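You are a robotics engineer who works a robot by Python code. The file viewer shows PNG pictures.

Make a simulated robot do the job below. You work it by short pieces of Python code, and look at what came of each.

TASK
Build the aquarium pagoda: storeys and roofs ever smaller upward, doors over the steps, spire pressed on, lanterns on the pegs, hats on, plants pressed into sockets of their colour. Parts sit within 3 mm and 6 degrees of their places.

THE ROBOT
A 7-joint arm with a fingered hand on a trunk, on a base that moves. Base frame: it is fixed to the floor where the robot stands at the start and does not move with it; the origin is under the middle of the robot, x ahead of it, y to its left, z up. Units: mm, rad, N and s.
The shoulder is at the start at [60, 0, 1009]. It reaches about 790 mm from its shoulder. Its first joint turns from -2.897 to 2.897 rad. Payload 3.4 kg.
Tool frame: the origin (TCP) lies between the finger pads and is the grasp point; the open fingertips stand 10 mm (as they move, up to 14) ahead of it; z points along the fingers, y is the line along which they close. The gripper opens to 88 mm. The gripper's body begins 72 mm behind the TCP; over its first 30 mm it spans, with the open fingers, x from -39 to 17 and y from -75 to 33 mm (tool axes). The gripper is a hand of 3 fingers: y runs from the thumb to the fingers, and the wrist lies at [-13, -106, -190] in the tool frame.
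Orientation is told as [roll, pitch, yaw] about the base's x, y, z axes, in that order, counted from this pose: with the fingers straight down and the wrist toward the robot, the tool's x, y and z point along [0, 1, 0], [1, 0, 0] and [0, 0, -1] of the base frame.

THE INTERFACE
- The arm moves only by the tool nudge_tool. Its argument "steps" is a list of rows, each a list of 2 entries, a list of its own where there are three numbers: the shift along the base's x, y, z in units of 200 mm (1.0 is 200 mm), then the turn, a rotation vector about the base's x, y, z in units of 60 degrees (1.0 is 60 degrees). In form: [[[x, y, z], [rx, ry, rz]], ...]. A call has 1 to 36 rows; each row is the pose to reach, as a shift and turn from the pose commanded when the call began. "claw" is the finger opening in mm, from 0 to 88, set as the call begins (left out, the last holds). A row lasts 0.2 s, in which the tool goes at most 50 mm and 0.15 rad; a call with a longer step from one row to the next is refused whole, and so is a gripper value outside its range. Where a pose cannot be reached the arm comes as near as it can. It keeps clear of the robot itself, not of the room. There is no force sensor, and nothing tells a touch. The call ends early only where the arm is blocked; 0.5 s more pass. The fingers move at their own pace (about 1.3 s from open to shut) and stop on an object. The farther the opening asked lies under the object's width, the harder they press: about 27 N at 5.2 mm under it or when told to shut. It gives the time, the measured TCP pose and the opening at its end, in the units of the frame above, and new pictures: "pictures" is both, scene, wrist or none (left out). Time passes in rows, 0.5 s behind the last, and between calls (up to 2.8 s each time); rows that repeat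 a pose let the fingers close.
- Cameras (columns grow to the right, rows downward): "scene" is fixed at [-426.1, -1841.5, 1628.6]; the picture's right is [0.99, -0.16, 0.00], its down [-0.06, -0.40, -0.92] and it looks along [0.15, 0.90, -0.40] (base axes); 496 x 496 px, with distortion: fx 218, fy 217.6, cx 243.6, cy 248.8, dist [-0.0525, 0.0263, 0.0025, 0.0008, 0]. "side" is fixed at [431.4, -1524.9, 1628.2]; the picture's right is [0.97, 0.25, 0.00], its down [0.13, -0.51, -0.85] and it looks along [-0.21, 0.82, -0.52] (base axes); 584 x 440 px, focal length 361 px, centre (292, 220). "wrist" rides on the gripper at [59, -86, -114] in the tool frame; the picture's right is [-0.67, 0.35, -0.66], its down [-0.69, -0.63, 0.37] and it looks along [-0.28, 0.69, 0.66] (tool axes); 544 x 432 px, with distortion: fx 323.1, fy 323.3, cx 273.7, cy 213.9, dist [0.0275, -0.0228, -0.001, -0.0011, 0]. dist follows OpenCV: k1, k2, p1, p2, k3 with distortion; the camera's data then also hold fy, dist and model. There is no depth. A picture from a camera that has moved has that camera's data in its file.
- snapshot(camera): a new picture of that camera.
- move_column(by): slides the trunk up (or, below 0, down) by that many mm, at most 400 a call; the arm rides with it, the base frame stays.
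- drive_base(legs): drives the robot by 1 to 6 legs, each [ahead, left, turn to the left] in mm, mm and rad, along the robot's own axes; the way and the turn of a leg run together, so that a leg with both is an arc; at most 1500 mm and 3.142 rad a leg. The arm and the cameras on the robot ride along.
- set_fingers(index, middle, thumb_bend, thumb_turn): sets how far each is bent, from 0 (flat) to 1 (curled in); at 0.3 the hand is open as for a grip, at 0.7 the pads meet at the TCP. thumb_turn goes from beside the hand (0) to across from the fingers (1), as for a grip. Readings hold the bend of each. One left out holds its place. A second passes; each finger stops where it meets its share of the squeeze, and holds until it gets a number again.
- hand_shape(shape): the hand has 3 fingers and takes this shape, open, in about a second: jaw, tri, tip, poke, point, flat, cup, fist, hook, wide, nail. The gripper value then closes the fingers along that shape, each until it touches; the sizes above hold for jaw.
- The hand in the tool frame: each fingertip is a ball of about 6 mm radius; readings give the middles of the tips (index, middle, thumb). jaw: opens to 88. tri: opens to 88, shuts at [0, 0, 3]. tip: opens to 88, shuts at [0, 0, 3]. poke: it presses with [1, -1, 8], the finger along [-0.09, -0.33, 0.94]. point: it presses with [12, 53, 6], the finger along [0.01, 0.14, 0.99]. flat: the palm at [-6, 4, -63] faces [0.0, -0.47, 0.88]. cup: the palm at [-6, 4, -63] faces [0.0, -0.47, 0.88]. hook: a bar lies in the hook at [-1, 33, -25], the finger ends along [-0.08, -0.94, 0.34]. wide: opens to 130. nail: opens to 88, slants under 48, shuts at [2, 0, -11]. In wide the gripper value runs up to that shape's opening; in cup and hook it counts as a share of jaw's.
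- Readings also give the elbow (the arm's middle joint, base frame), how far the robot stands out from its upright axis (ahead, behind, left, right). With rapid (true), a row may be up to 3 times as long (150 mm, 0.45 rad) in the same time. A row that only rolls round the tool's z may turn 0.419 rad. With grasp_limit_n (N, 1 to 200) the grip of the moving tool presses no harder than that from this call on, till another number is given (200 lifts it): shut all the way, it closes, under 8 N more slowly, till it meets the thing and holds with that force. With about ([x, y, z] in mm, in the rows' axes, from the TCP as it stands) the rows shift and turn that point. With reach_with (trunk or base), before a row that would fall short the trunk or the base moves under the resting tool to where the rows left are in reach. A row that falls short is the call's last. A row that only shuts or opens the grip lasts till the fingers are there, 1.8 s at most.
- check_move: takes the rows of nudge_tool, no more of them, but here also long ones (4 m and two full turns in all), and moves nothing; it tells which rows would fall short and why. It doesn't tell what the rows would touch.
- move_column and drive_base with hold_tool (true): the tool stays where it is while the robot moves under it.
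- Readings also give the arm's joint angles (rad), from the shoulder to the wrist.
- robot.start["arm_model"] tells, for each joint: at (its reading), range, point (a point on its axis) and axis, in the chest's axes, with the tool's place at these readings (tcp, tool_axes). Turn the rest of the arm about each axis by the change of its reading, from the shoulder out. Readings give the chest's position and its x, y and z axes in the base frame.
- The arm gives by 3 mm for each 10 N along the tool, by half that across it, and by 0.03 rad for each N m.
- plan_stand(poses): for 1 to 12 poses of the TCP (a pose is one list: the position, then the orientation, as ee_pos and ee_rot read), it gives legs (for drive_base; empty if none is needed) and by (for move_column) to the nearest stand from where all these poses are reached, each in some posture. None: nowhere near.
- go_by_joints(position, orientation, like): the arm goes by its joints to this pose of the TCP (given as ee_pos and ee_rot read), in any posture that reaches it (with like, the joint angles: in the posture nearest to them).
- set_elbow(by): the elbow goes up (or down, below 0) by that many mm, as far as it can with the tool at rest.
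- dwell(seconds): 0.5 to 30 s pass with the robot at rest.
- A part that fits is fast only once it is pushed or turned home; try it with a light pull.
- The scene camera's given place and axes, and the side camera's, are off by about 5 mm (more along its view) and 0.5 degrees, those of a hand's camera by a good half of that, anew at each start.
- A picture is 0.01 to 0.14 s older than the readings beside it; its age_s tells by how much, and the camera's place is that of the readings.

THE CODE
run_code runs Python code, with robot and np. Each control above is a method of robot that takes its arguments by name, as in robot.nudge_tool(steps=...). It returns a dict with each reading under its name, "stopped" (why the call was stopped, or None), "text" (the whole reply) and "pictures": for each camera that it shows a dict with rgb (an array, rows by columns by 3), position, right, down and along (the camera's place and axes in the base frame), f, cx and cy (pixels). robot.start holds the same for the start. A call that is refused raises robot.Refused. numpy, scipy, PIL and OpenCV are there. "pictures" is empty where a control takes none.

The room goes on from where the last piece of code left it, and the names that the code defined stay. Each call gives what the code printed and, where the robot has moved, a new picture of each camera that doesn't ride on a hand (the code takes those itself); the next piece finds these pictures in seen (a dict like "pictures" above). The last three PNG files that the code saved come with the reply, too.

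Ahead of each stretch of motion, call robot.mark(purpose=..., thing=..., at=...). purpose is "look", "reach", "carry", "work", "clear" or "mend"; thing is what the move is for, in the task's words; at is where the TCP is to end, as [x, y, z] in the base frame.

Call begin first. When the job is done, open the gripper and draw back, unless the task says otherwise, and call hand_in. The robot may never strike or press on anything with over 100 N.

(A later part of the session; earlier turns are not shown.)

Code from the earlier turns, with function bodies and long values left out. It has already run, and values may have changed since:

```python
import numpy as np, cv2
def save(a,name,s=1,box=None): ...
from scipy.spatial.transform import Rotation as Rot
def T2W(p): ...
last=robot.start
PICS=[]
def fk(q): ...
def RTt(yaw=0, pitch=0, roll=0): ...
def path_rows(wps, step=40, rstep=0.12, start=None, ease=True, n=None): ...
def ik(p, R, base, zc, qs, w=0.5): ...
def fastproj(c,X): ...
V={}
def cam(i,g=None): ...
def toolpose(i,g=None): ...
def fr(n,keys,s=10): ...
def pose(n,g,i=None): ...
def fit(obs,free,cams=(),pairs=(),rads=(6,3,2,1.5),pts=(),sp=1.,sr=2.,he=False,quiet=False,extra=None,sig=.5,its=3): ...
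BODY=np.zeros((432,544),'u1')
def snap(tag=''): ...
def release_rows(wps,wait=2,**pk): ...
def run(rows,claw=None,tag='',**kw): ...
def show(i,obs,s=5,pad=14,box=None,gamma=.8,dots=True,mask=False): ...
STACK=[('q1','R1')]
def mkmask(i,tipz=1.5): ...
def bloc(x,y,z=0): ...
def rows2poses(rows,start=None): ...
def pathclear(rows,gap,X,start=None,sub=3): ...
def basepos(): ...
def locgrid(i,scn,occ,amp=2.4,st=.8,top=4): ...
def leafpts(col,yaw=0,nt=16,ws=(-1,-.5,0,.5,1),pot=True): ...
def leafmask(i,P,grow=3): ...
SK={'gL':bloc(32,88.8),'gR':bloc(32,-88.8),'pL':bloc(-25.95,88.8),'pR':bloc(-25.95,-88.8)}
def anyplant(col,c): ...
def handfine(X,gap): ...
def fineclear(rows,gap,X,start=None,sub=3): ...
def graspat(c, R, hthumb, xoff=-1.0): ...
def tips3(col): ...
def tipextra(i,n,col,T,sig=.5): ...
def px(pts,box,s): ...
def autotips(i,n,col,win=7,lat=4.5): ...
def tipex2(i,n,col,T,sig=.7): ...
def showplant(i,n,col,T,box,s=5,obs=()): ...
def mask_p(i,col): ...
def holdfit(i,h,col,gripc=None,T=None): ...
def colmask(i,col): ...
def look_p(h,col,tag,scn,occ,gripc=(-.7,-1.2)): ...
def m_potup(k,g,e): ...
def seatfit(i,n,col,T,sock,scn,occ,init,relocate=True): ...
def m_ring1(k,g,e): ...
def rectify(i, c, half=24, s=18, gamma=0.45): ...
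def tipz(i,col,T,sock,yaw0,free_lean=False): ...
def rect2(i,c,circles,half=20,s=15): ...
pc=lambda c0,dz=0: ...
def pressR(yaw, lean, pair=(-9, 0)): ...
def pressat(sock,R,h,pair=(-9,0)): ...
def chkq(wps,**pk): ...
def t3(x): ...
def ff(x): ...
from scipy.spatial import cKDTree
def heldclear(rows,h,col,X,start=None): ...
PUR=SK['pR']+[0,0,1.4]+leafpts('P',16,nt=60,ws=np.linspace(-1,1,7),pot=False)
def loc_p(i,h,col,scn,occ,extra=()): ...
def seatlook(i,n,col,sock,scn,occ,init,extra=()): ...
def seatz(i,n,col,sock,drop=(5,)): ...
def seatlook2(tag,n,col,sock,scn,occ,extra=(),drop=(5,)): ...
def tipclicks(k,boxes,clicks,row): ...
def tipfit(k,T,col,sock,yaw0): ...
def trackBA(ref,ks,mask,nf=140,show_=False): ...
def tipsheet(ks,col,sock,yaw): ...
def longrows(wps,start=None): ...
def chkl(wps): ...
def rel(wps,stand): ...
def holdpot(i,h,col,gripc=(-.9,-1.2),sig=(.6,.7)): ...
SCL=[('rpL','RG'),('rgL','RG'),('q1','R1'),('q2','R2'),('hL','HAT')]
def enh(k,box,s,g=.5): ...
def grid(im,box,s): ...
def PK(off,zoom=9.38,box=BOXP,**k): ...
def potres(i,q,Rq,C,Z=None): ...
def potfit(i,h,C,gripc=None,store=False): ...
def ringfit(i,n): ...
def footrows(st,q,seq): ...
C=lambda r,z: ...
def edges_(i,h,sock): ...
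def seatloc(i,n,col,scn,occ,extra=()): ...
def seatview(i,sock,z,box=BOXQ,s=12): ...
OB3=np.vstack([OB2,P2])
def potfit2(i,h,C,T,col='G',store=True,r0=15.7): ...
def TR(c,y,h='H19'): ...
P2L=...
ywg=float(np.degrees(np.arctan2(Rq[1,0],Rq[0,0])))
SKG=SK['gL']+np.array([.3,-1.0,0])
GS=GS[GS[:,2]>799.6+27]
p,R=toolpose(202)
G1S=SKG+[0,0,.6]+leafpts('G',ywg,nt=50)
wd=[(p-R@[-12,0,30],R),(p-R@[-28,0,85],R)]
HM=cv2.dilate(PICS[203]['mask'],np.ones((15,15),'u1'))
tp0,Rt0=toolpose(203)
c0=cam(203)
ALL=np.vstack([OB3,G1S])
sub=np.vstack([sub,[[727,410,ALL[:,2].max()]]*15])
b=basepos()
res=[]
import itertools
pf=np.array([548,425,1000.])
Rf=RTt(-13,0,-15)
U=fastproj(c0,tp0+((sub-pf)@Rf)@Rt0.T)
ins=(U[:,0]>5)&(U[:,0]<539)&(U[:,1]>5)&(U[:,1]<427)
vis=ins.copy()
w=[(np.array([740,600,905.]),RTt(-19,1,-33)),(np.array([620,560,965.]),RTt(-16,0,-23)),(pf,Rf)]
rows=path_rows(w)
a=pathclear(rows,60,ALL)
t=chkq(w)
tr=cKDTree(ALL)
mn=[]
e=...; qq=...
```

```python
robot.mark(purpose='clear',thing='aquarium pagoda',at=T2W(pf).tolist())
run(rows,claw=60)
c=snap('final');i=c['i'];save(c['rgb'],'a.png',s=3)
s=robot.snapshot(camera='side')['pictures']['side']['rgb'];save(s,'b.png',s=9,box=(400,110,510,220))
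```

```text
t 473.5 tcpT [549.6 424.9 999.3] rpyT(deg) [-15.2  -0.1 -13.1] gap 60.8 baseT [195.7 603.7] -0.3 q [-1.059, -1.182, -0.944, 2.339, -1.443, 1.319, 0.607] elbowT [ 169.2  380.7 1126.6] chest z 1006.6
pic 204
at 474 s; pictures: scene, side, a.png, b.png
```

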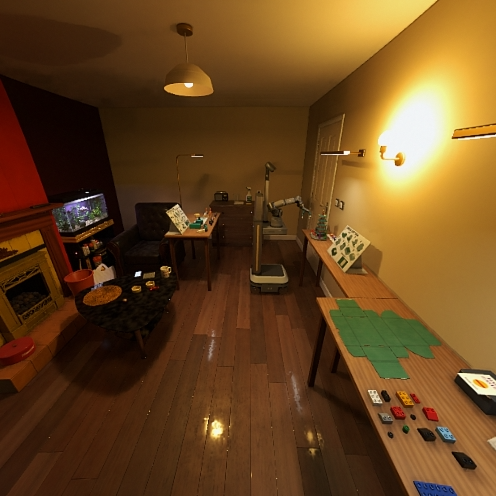

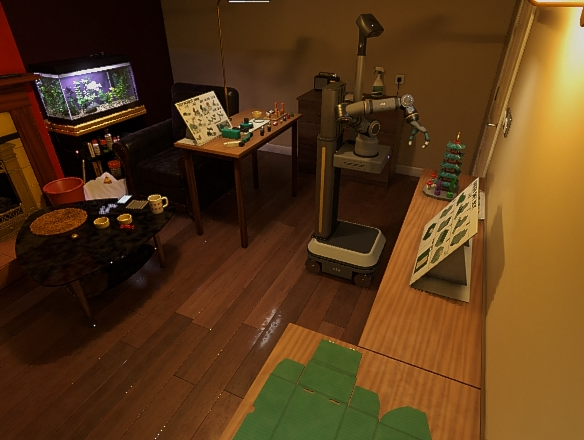

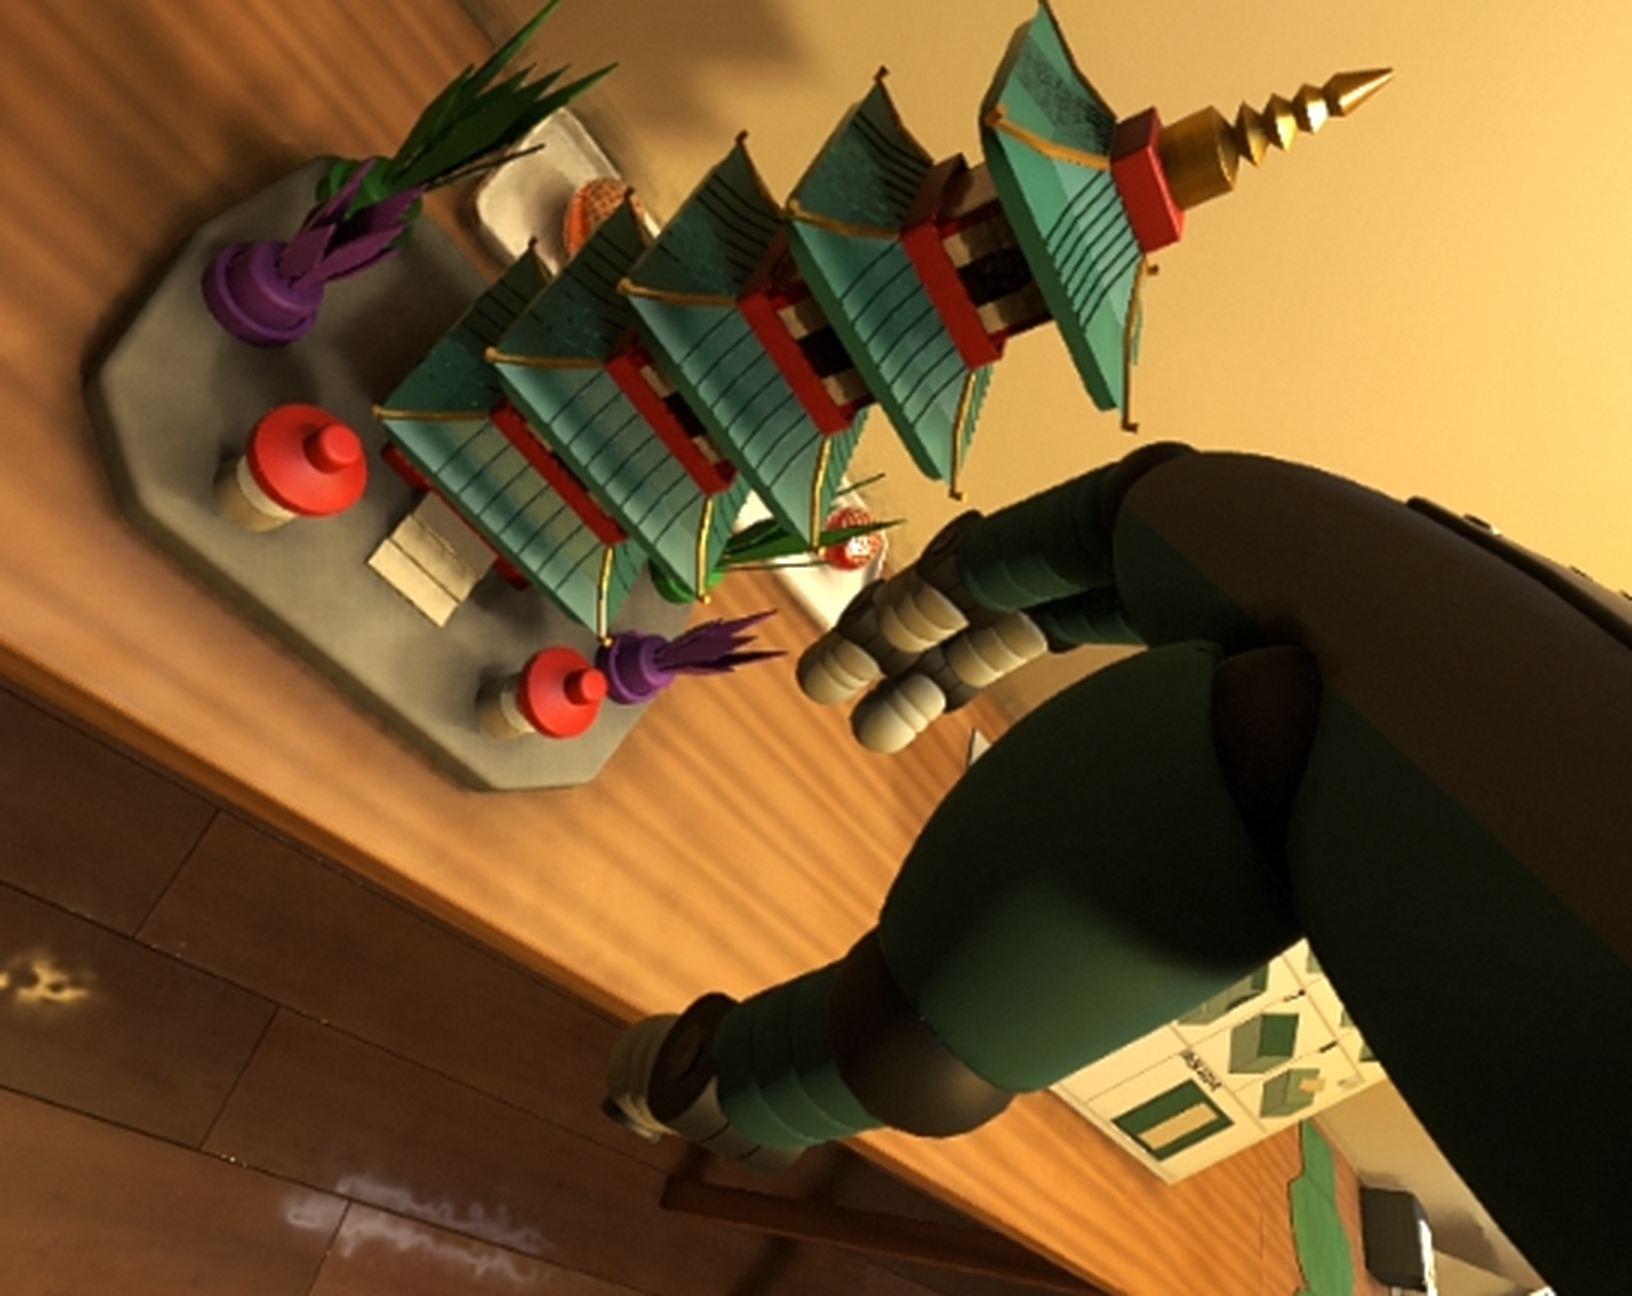

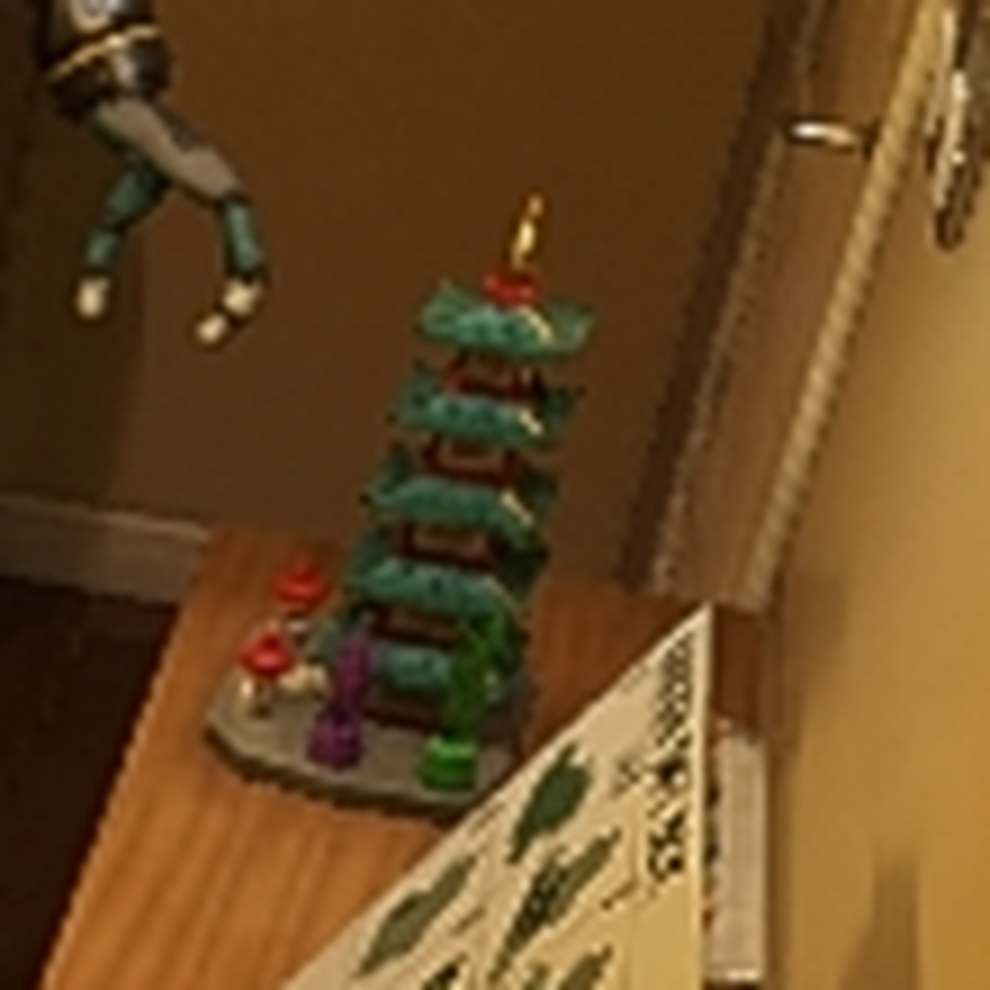

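```python
i=204;mkmask(i);PICS[i]['handmask']=PICS[i]['mask'].copy()
G1L=SK['gL']+[0,0,.6]+leafpts('G',ywg,nt=60,ws=np.linspace(-1,1,7),pot=False);G2L=SK['gR']+[0,0,.6]+leafpts('G',45.7,nt=60,ws=np.linspace(-1,1,7),pot=False)
for e in(PUR,P2L,G1L,G2L): leafmask(i,e,3)
ROOFS=[s for s in STACK if s[0][0]=='q'];BASE=[('rpL','RG'),('rgL','RG'),('rpR','RG'),('b','B_t')];HATS=[('hL','HAT'),('hR','HAT')]
locgrid(i,BASE+ROOFS+HATS,[('p1s','PU'),('p2s','PU'),('g1s','PU'),('g2s','PU')]+list(STACK))
save(show(i,BASE+ROOFS+HATS,s=4,box=(20,0,480,280)),'a.png')
bq,bR=pose('b',V);print('base',bq,V['b.yaw'])
V0=dict(V)
fr_={}
for n,m_ in ROOFS: fr_.update({**fr(n,'x y',2),**fr(n,'z',.7),**fr(n,'yaw',3)})
for n,m_ in HATS: fr_.update({**fr(n,'x y',2),**fr(n,'z',.7)})
obs=[(k,)+s for k in(204,) for s in BASE+ROOFS+HATS]+[(k,)+s for k in(152,169) for s in[('rpR','RG'),('rgR','RG'),('q1','R1'),('q2','R2')]]+[(175,)+s for s in SCL]
fit(obs,fr_,cams=[204,152,169,175],rads=(2,1.5,1.2),quiet=True)
for n,m_ in ROOFS[::-1]: print(n,'off axis',(pose(n,V)[0]-bq)[:2].round(1),'z',round(V[n+'.z'],1),'was',round(V0[n+'.z'],1),'yaw off',round((V[n+'.yaw']-V['b.yaw']+45)%90-45,1))
for n,sg in(('hL',1),('hR',-1)): print(n,'off peg',(pose(n,V)[0]-bloc(V['B.lx'],sg*V['B.ly']))[:2].round(1),'z',round(V[n+'.z'],1))
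save(np.hstack([np.rot90(enh(177,(200,340,400,432),4,.6),1),np.rot90(enh(184,(220,340,420,432),4,.6),1),np.rot90(enh(196,(220,340,420,432),4,.6),1)]),'b.png')
```

```text
loc [381, 381, 380, 384] [ 0.6  0.7  0.1 -4.2 -0.9 -2.1] 7.2s
box (20, 0, 480, 280) s 4
base [727.7 410.2 799.6] -4.328811057429448
q1 off axis [ 0.2 -1.2] z 831.2 was 831.8 yaw off 0.0
q2 off axis [ 0.9 -0.8] z 879.0 was 879.5 yaw off -0.0
q3 off axis [ 1.  -0.1] z 927.0 was 927.1 yaw off -0.6
q4 off axis [ 0.8 -1.3] z 974.9 was 974.7 yaw off -1.7
q5 off axis [ 2.1 -2. ] z 1022.3 was 1022.6 yaw off -1.6
hL off peg [1.1 0.6] z 828.5
hR off peg [0.9 1.3] z 829.4
at 474 s; pictures: a.png, b.png
```

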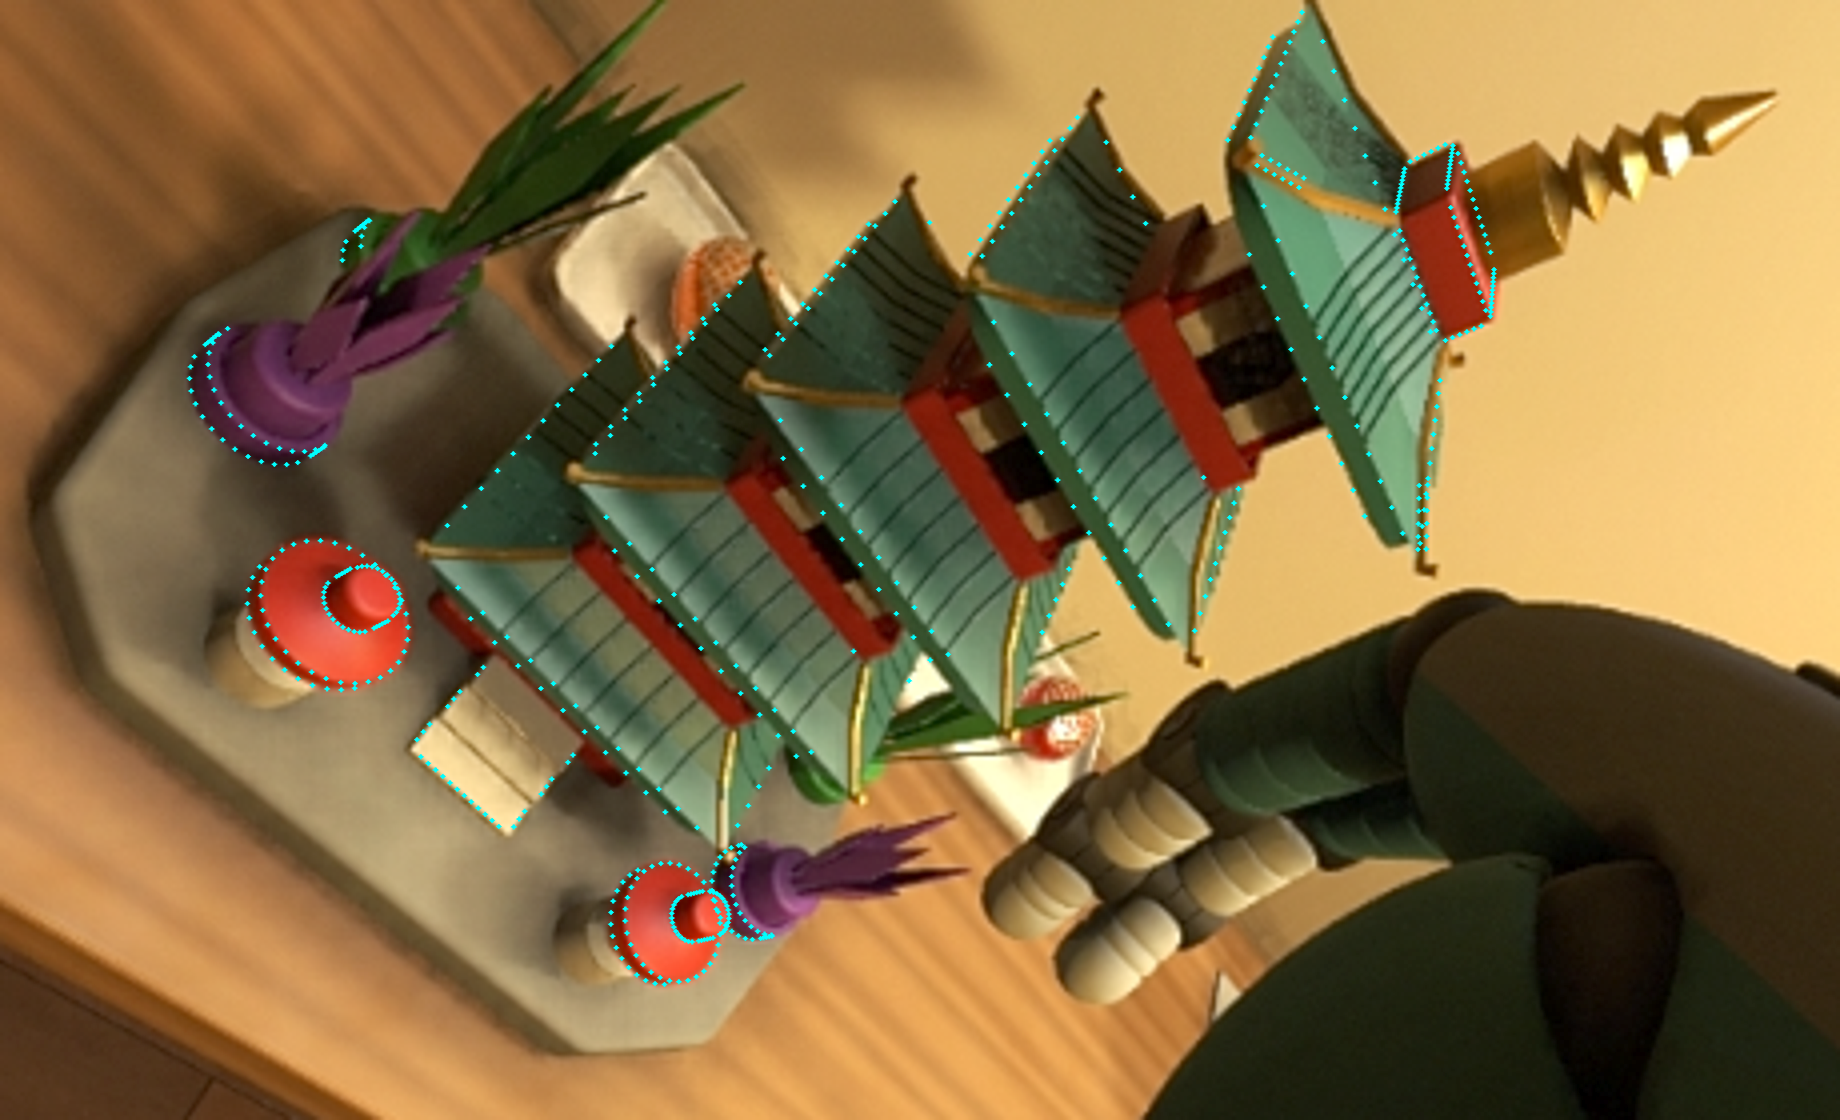

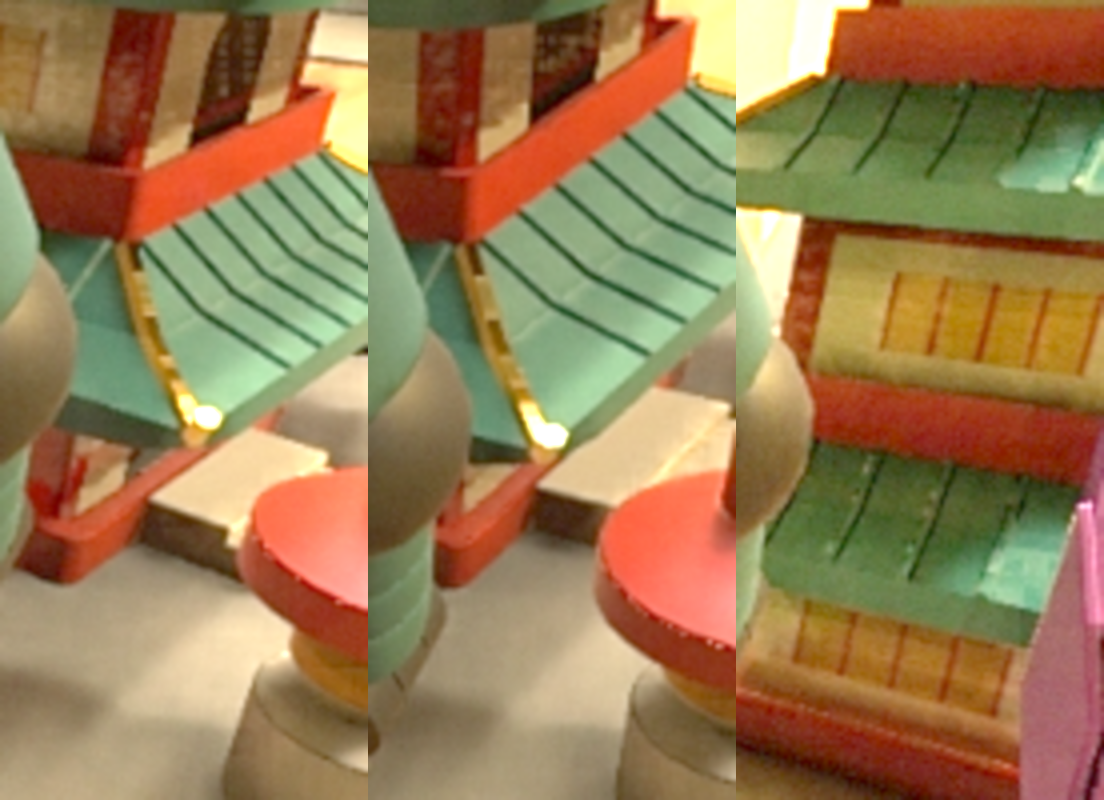

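```python
print({n:((np.array([V0[n+'.x'],V0[n+'.y']])-bq[:2]).round(1).tolist()) for n,_ in STACK})
# pictures that see the top roof since it was set
q5=pose('q5',V)[0];out=[]
for c in PICS[70:]:
    k=c['i']
    try:
        tp_,Rt=toolpose(k);cp=tp_+Rt@[59,-86,-114.]
        if ((q5-cp)@Rt)@[-.28,.69,.66]<60: continue
        U=fastproj(cam(k),q5+np.array([[0,0,20],[0,0,-100],[0,0,-220.]]))
        ins=(U[:,0]>0)&(U[:,0]<544)&(U[:,1]>0)&(U[:,1]<432);fr0=[bool(a and BODY[int(u[1]),int(u[0])]==0) for a,u in zip(ins,U)]
        if fr0[0] and np.linalg.norm(q5-cp)<600: d=cp-q5;out.append((k,c.get('tag'),fr0,round(np.degrees(np.arctan2(d[1],-d[0]))),round(np.degrees(np.arcsin(d[2]/np.linalg.norm(d)))),round(np.linalg.norm(d))))
    except Exception as e: pass
for o in out: print(o)
```

```text
{'q5': [1.7, -0.7], 'p5': [2.3, -0.7], 'q4': [1.6, 0.0], 'p4': [1.7, 0.4], 'q3': [1.8, 0.5], 'p3': [1.1, 0.2], 'q2': [0.1, -0.8], 'p2': [0.9, -0.9], 'q1': [-0.3, -1.4]}
(71, 'p5 placed', [True, True, True], 40, 55, 197)
(73, 'r5 held', [True, False, False], 65, -19, 312)
(74, 'r5 approach', [True, True, True], 49, 55, 223)
(75, 'H10 hover', [True, True, True], 41, 54, 184)
(76, 'H10 down', [True, True, True], 41, 52, 173)
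(77, 'r5 seated', [True, True, True], 39, 51, 172)
(78, 'q5 placed', [True, True, True], 24, 64, 224)
(86, 'spire approach', [True, True, True], 31, 58, 212)
(87, 'spire hover', [True, True, True], 45, 53, 195)
(88, 'spire half', [True, True, True], 42, 54, 188)
(89, 'spire down', [True, True, True], 42, 53, 184)
(90, 'pre-press', [True, True, True], 41, 52, 184)
(91, 'spire free', [True, True, True], 42, 54, 189)
(92, 'spire regripped', [True, True, True], 42, 54, 190)
(93, 'spire pressed', [True, True, True], 42, 54, 189)
(94, 'spire done', [True, True, True], 41, 62, 233)
(99, 'lantern1 arrived', [True, False, False], 4, 22, 153)
(184, 'pu2 shoulder', [True, False, False], 61, -25, 231)
(185, 'pu2 pressed', [True, False, False], 62, -25, 231)
(204, 'final', [True, True, True], 26, 15, 280)
at 474 s; pictures: none, as the robot has not moved
```

```python
from PIL import Image
import inspect
outs=[]
for cam in ['wrist','side']:
    r=robot.snapshot(camera=cam)
    p=r['pictures'][cam]
    im=Image.fromarray(np.asarray(p['rgb']).astype(np.uint8))
    im=im.resize((im.width*2,im.height*2),Image.LANCZOS)
    im.save(f'final_{cam}.png')
    print(r['text'][:600])
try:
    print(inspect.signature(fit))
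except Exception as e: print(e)
for n in ['ROOFS','BASE','V0']:
    print(n, str(globals().get(n))[:900])
```

```text
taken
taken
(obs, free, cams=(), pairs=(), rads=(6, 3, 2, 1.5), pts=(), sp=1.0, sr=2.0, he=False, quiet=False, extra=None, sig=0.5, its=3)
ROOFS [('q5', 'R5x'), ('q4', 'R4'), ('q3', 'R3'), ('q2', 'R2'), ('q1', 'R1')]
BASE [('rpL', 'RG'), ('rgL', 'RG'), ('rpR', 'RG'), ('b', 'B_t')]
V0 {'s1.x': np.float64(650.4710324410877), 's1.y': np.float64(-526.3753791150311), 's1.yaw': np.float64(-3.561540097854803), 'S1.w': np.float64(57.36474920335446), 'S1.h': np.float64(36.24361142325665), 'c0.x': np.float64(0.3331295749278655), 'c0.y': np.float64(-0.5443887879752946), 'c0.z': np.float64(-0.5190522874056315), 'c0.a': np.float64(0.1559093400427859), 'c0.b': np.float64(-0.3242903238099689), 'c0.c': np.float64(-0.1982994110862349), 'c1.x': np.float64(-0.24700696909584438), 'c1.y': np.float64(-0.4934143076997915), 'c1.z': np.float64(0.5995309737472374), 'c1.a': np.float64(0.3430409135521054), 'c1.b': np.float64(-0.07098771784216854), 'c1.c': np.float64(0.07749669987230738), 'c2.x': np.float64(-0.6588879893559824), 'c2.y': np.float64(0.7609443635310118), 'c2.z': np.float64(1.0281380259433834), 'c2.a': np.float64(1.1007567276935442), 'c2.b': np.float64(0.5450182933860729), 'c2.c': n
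at 474 s; pictures: final_wrist.png, final_side.png
```

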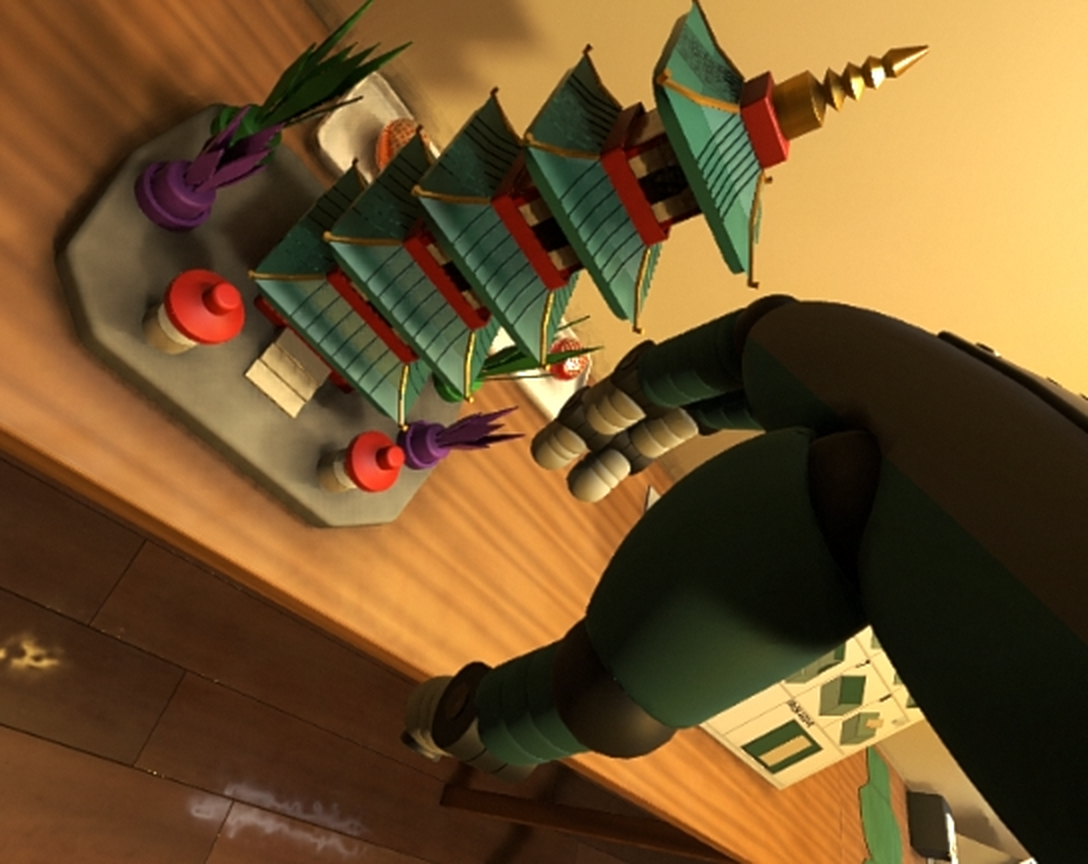

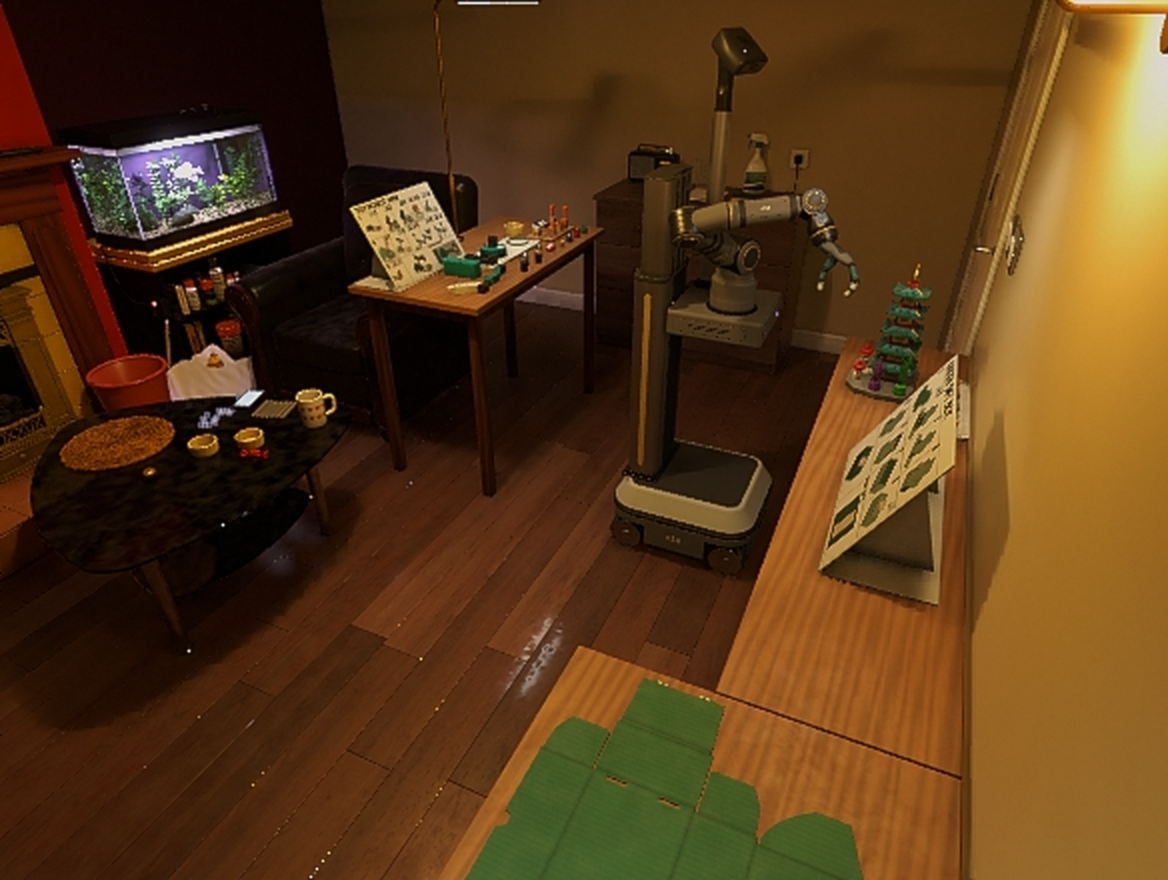

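Request:
hand_in()

```text
Handed in.
```

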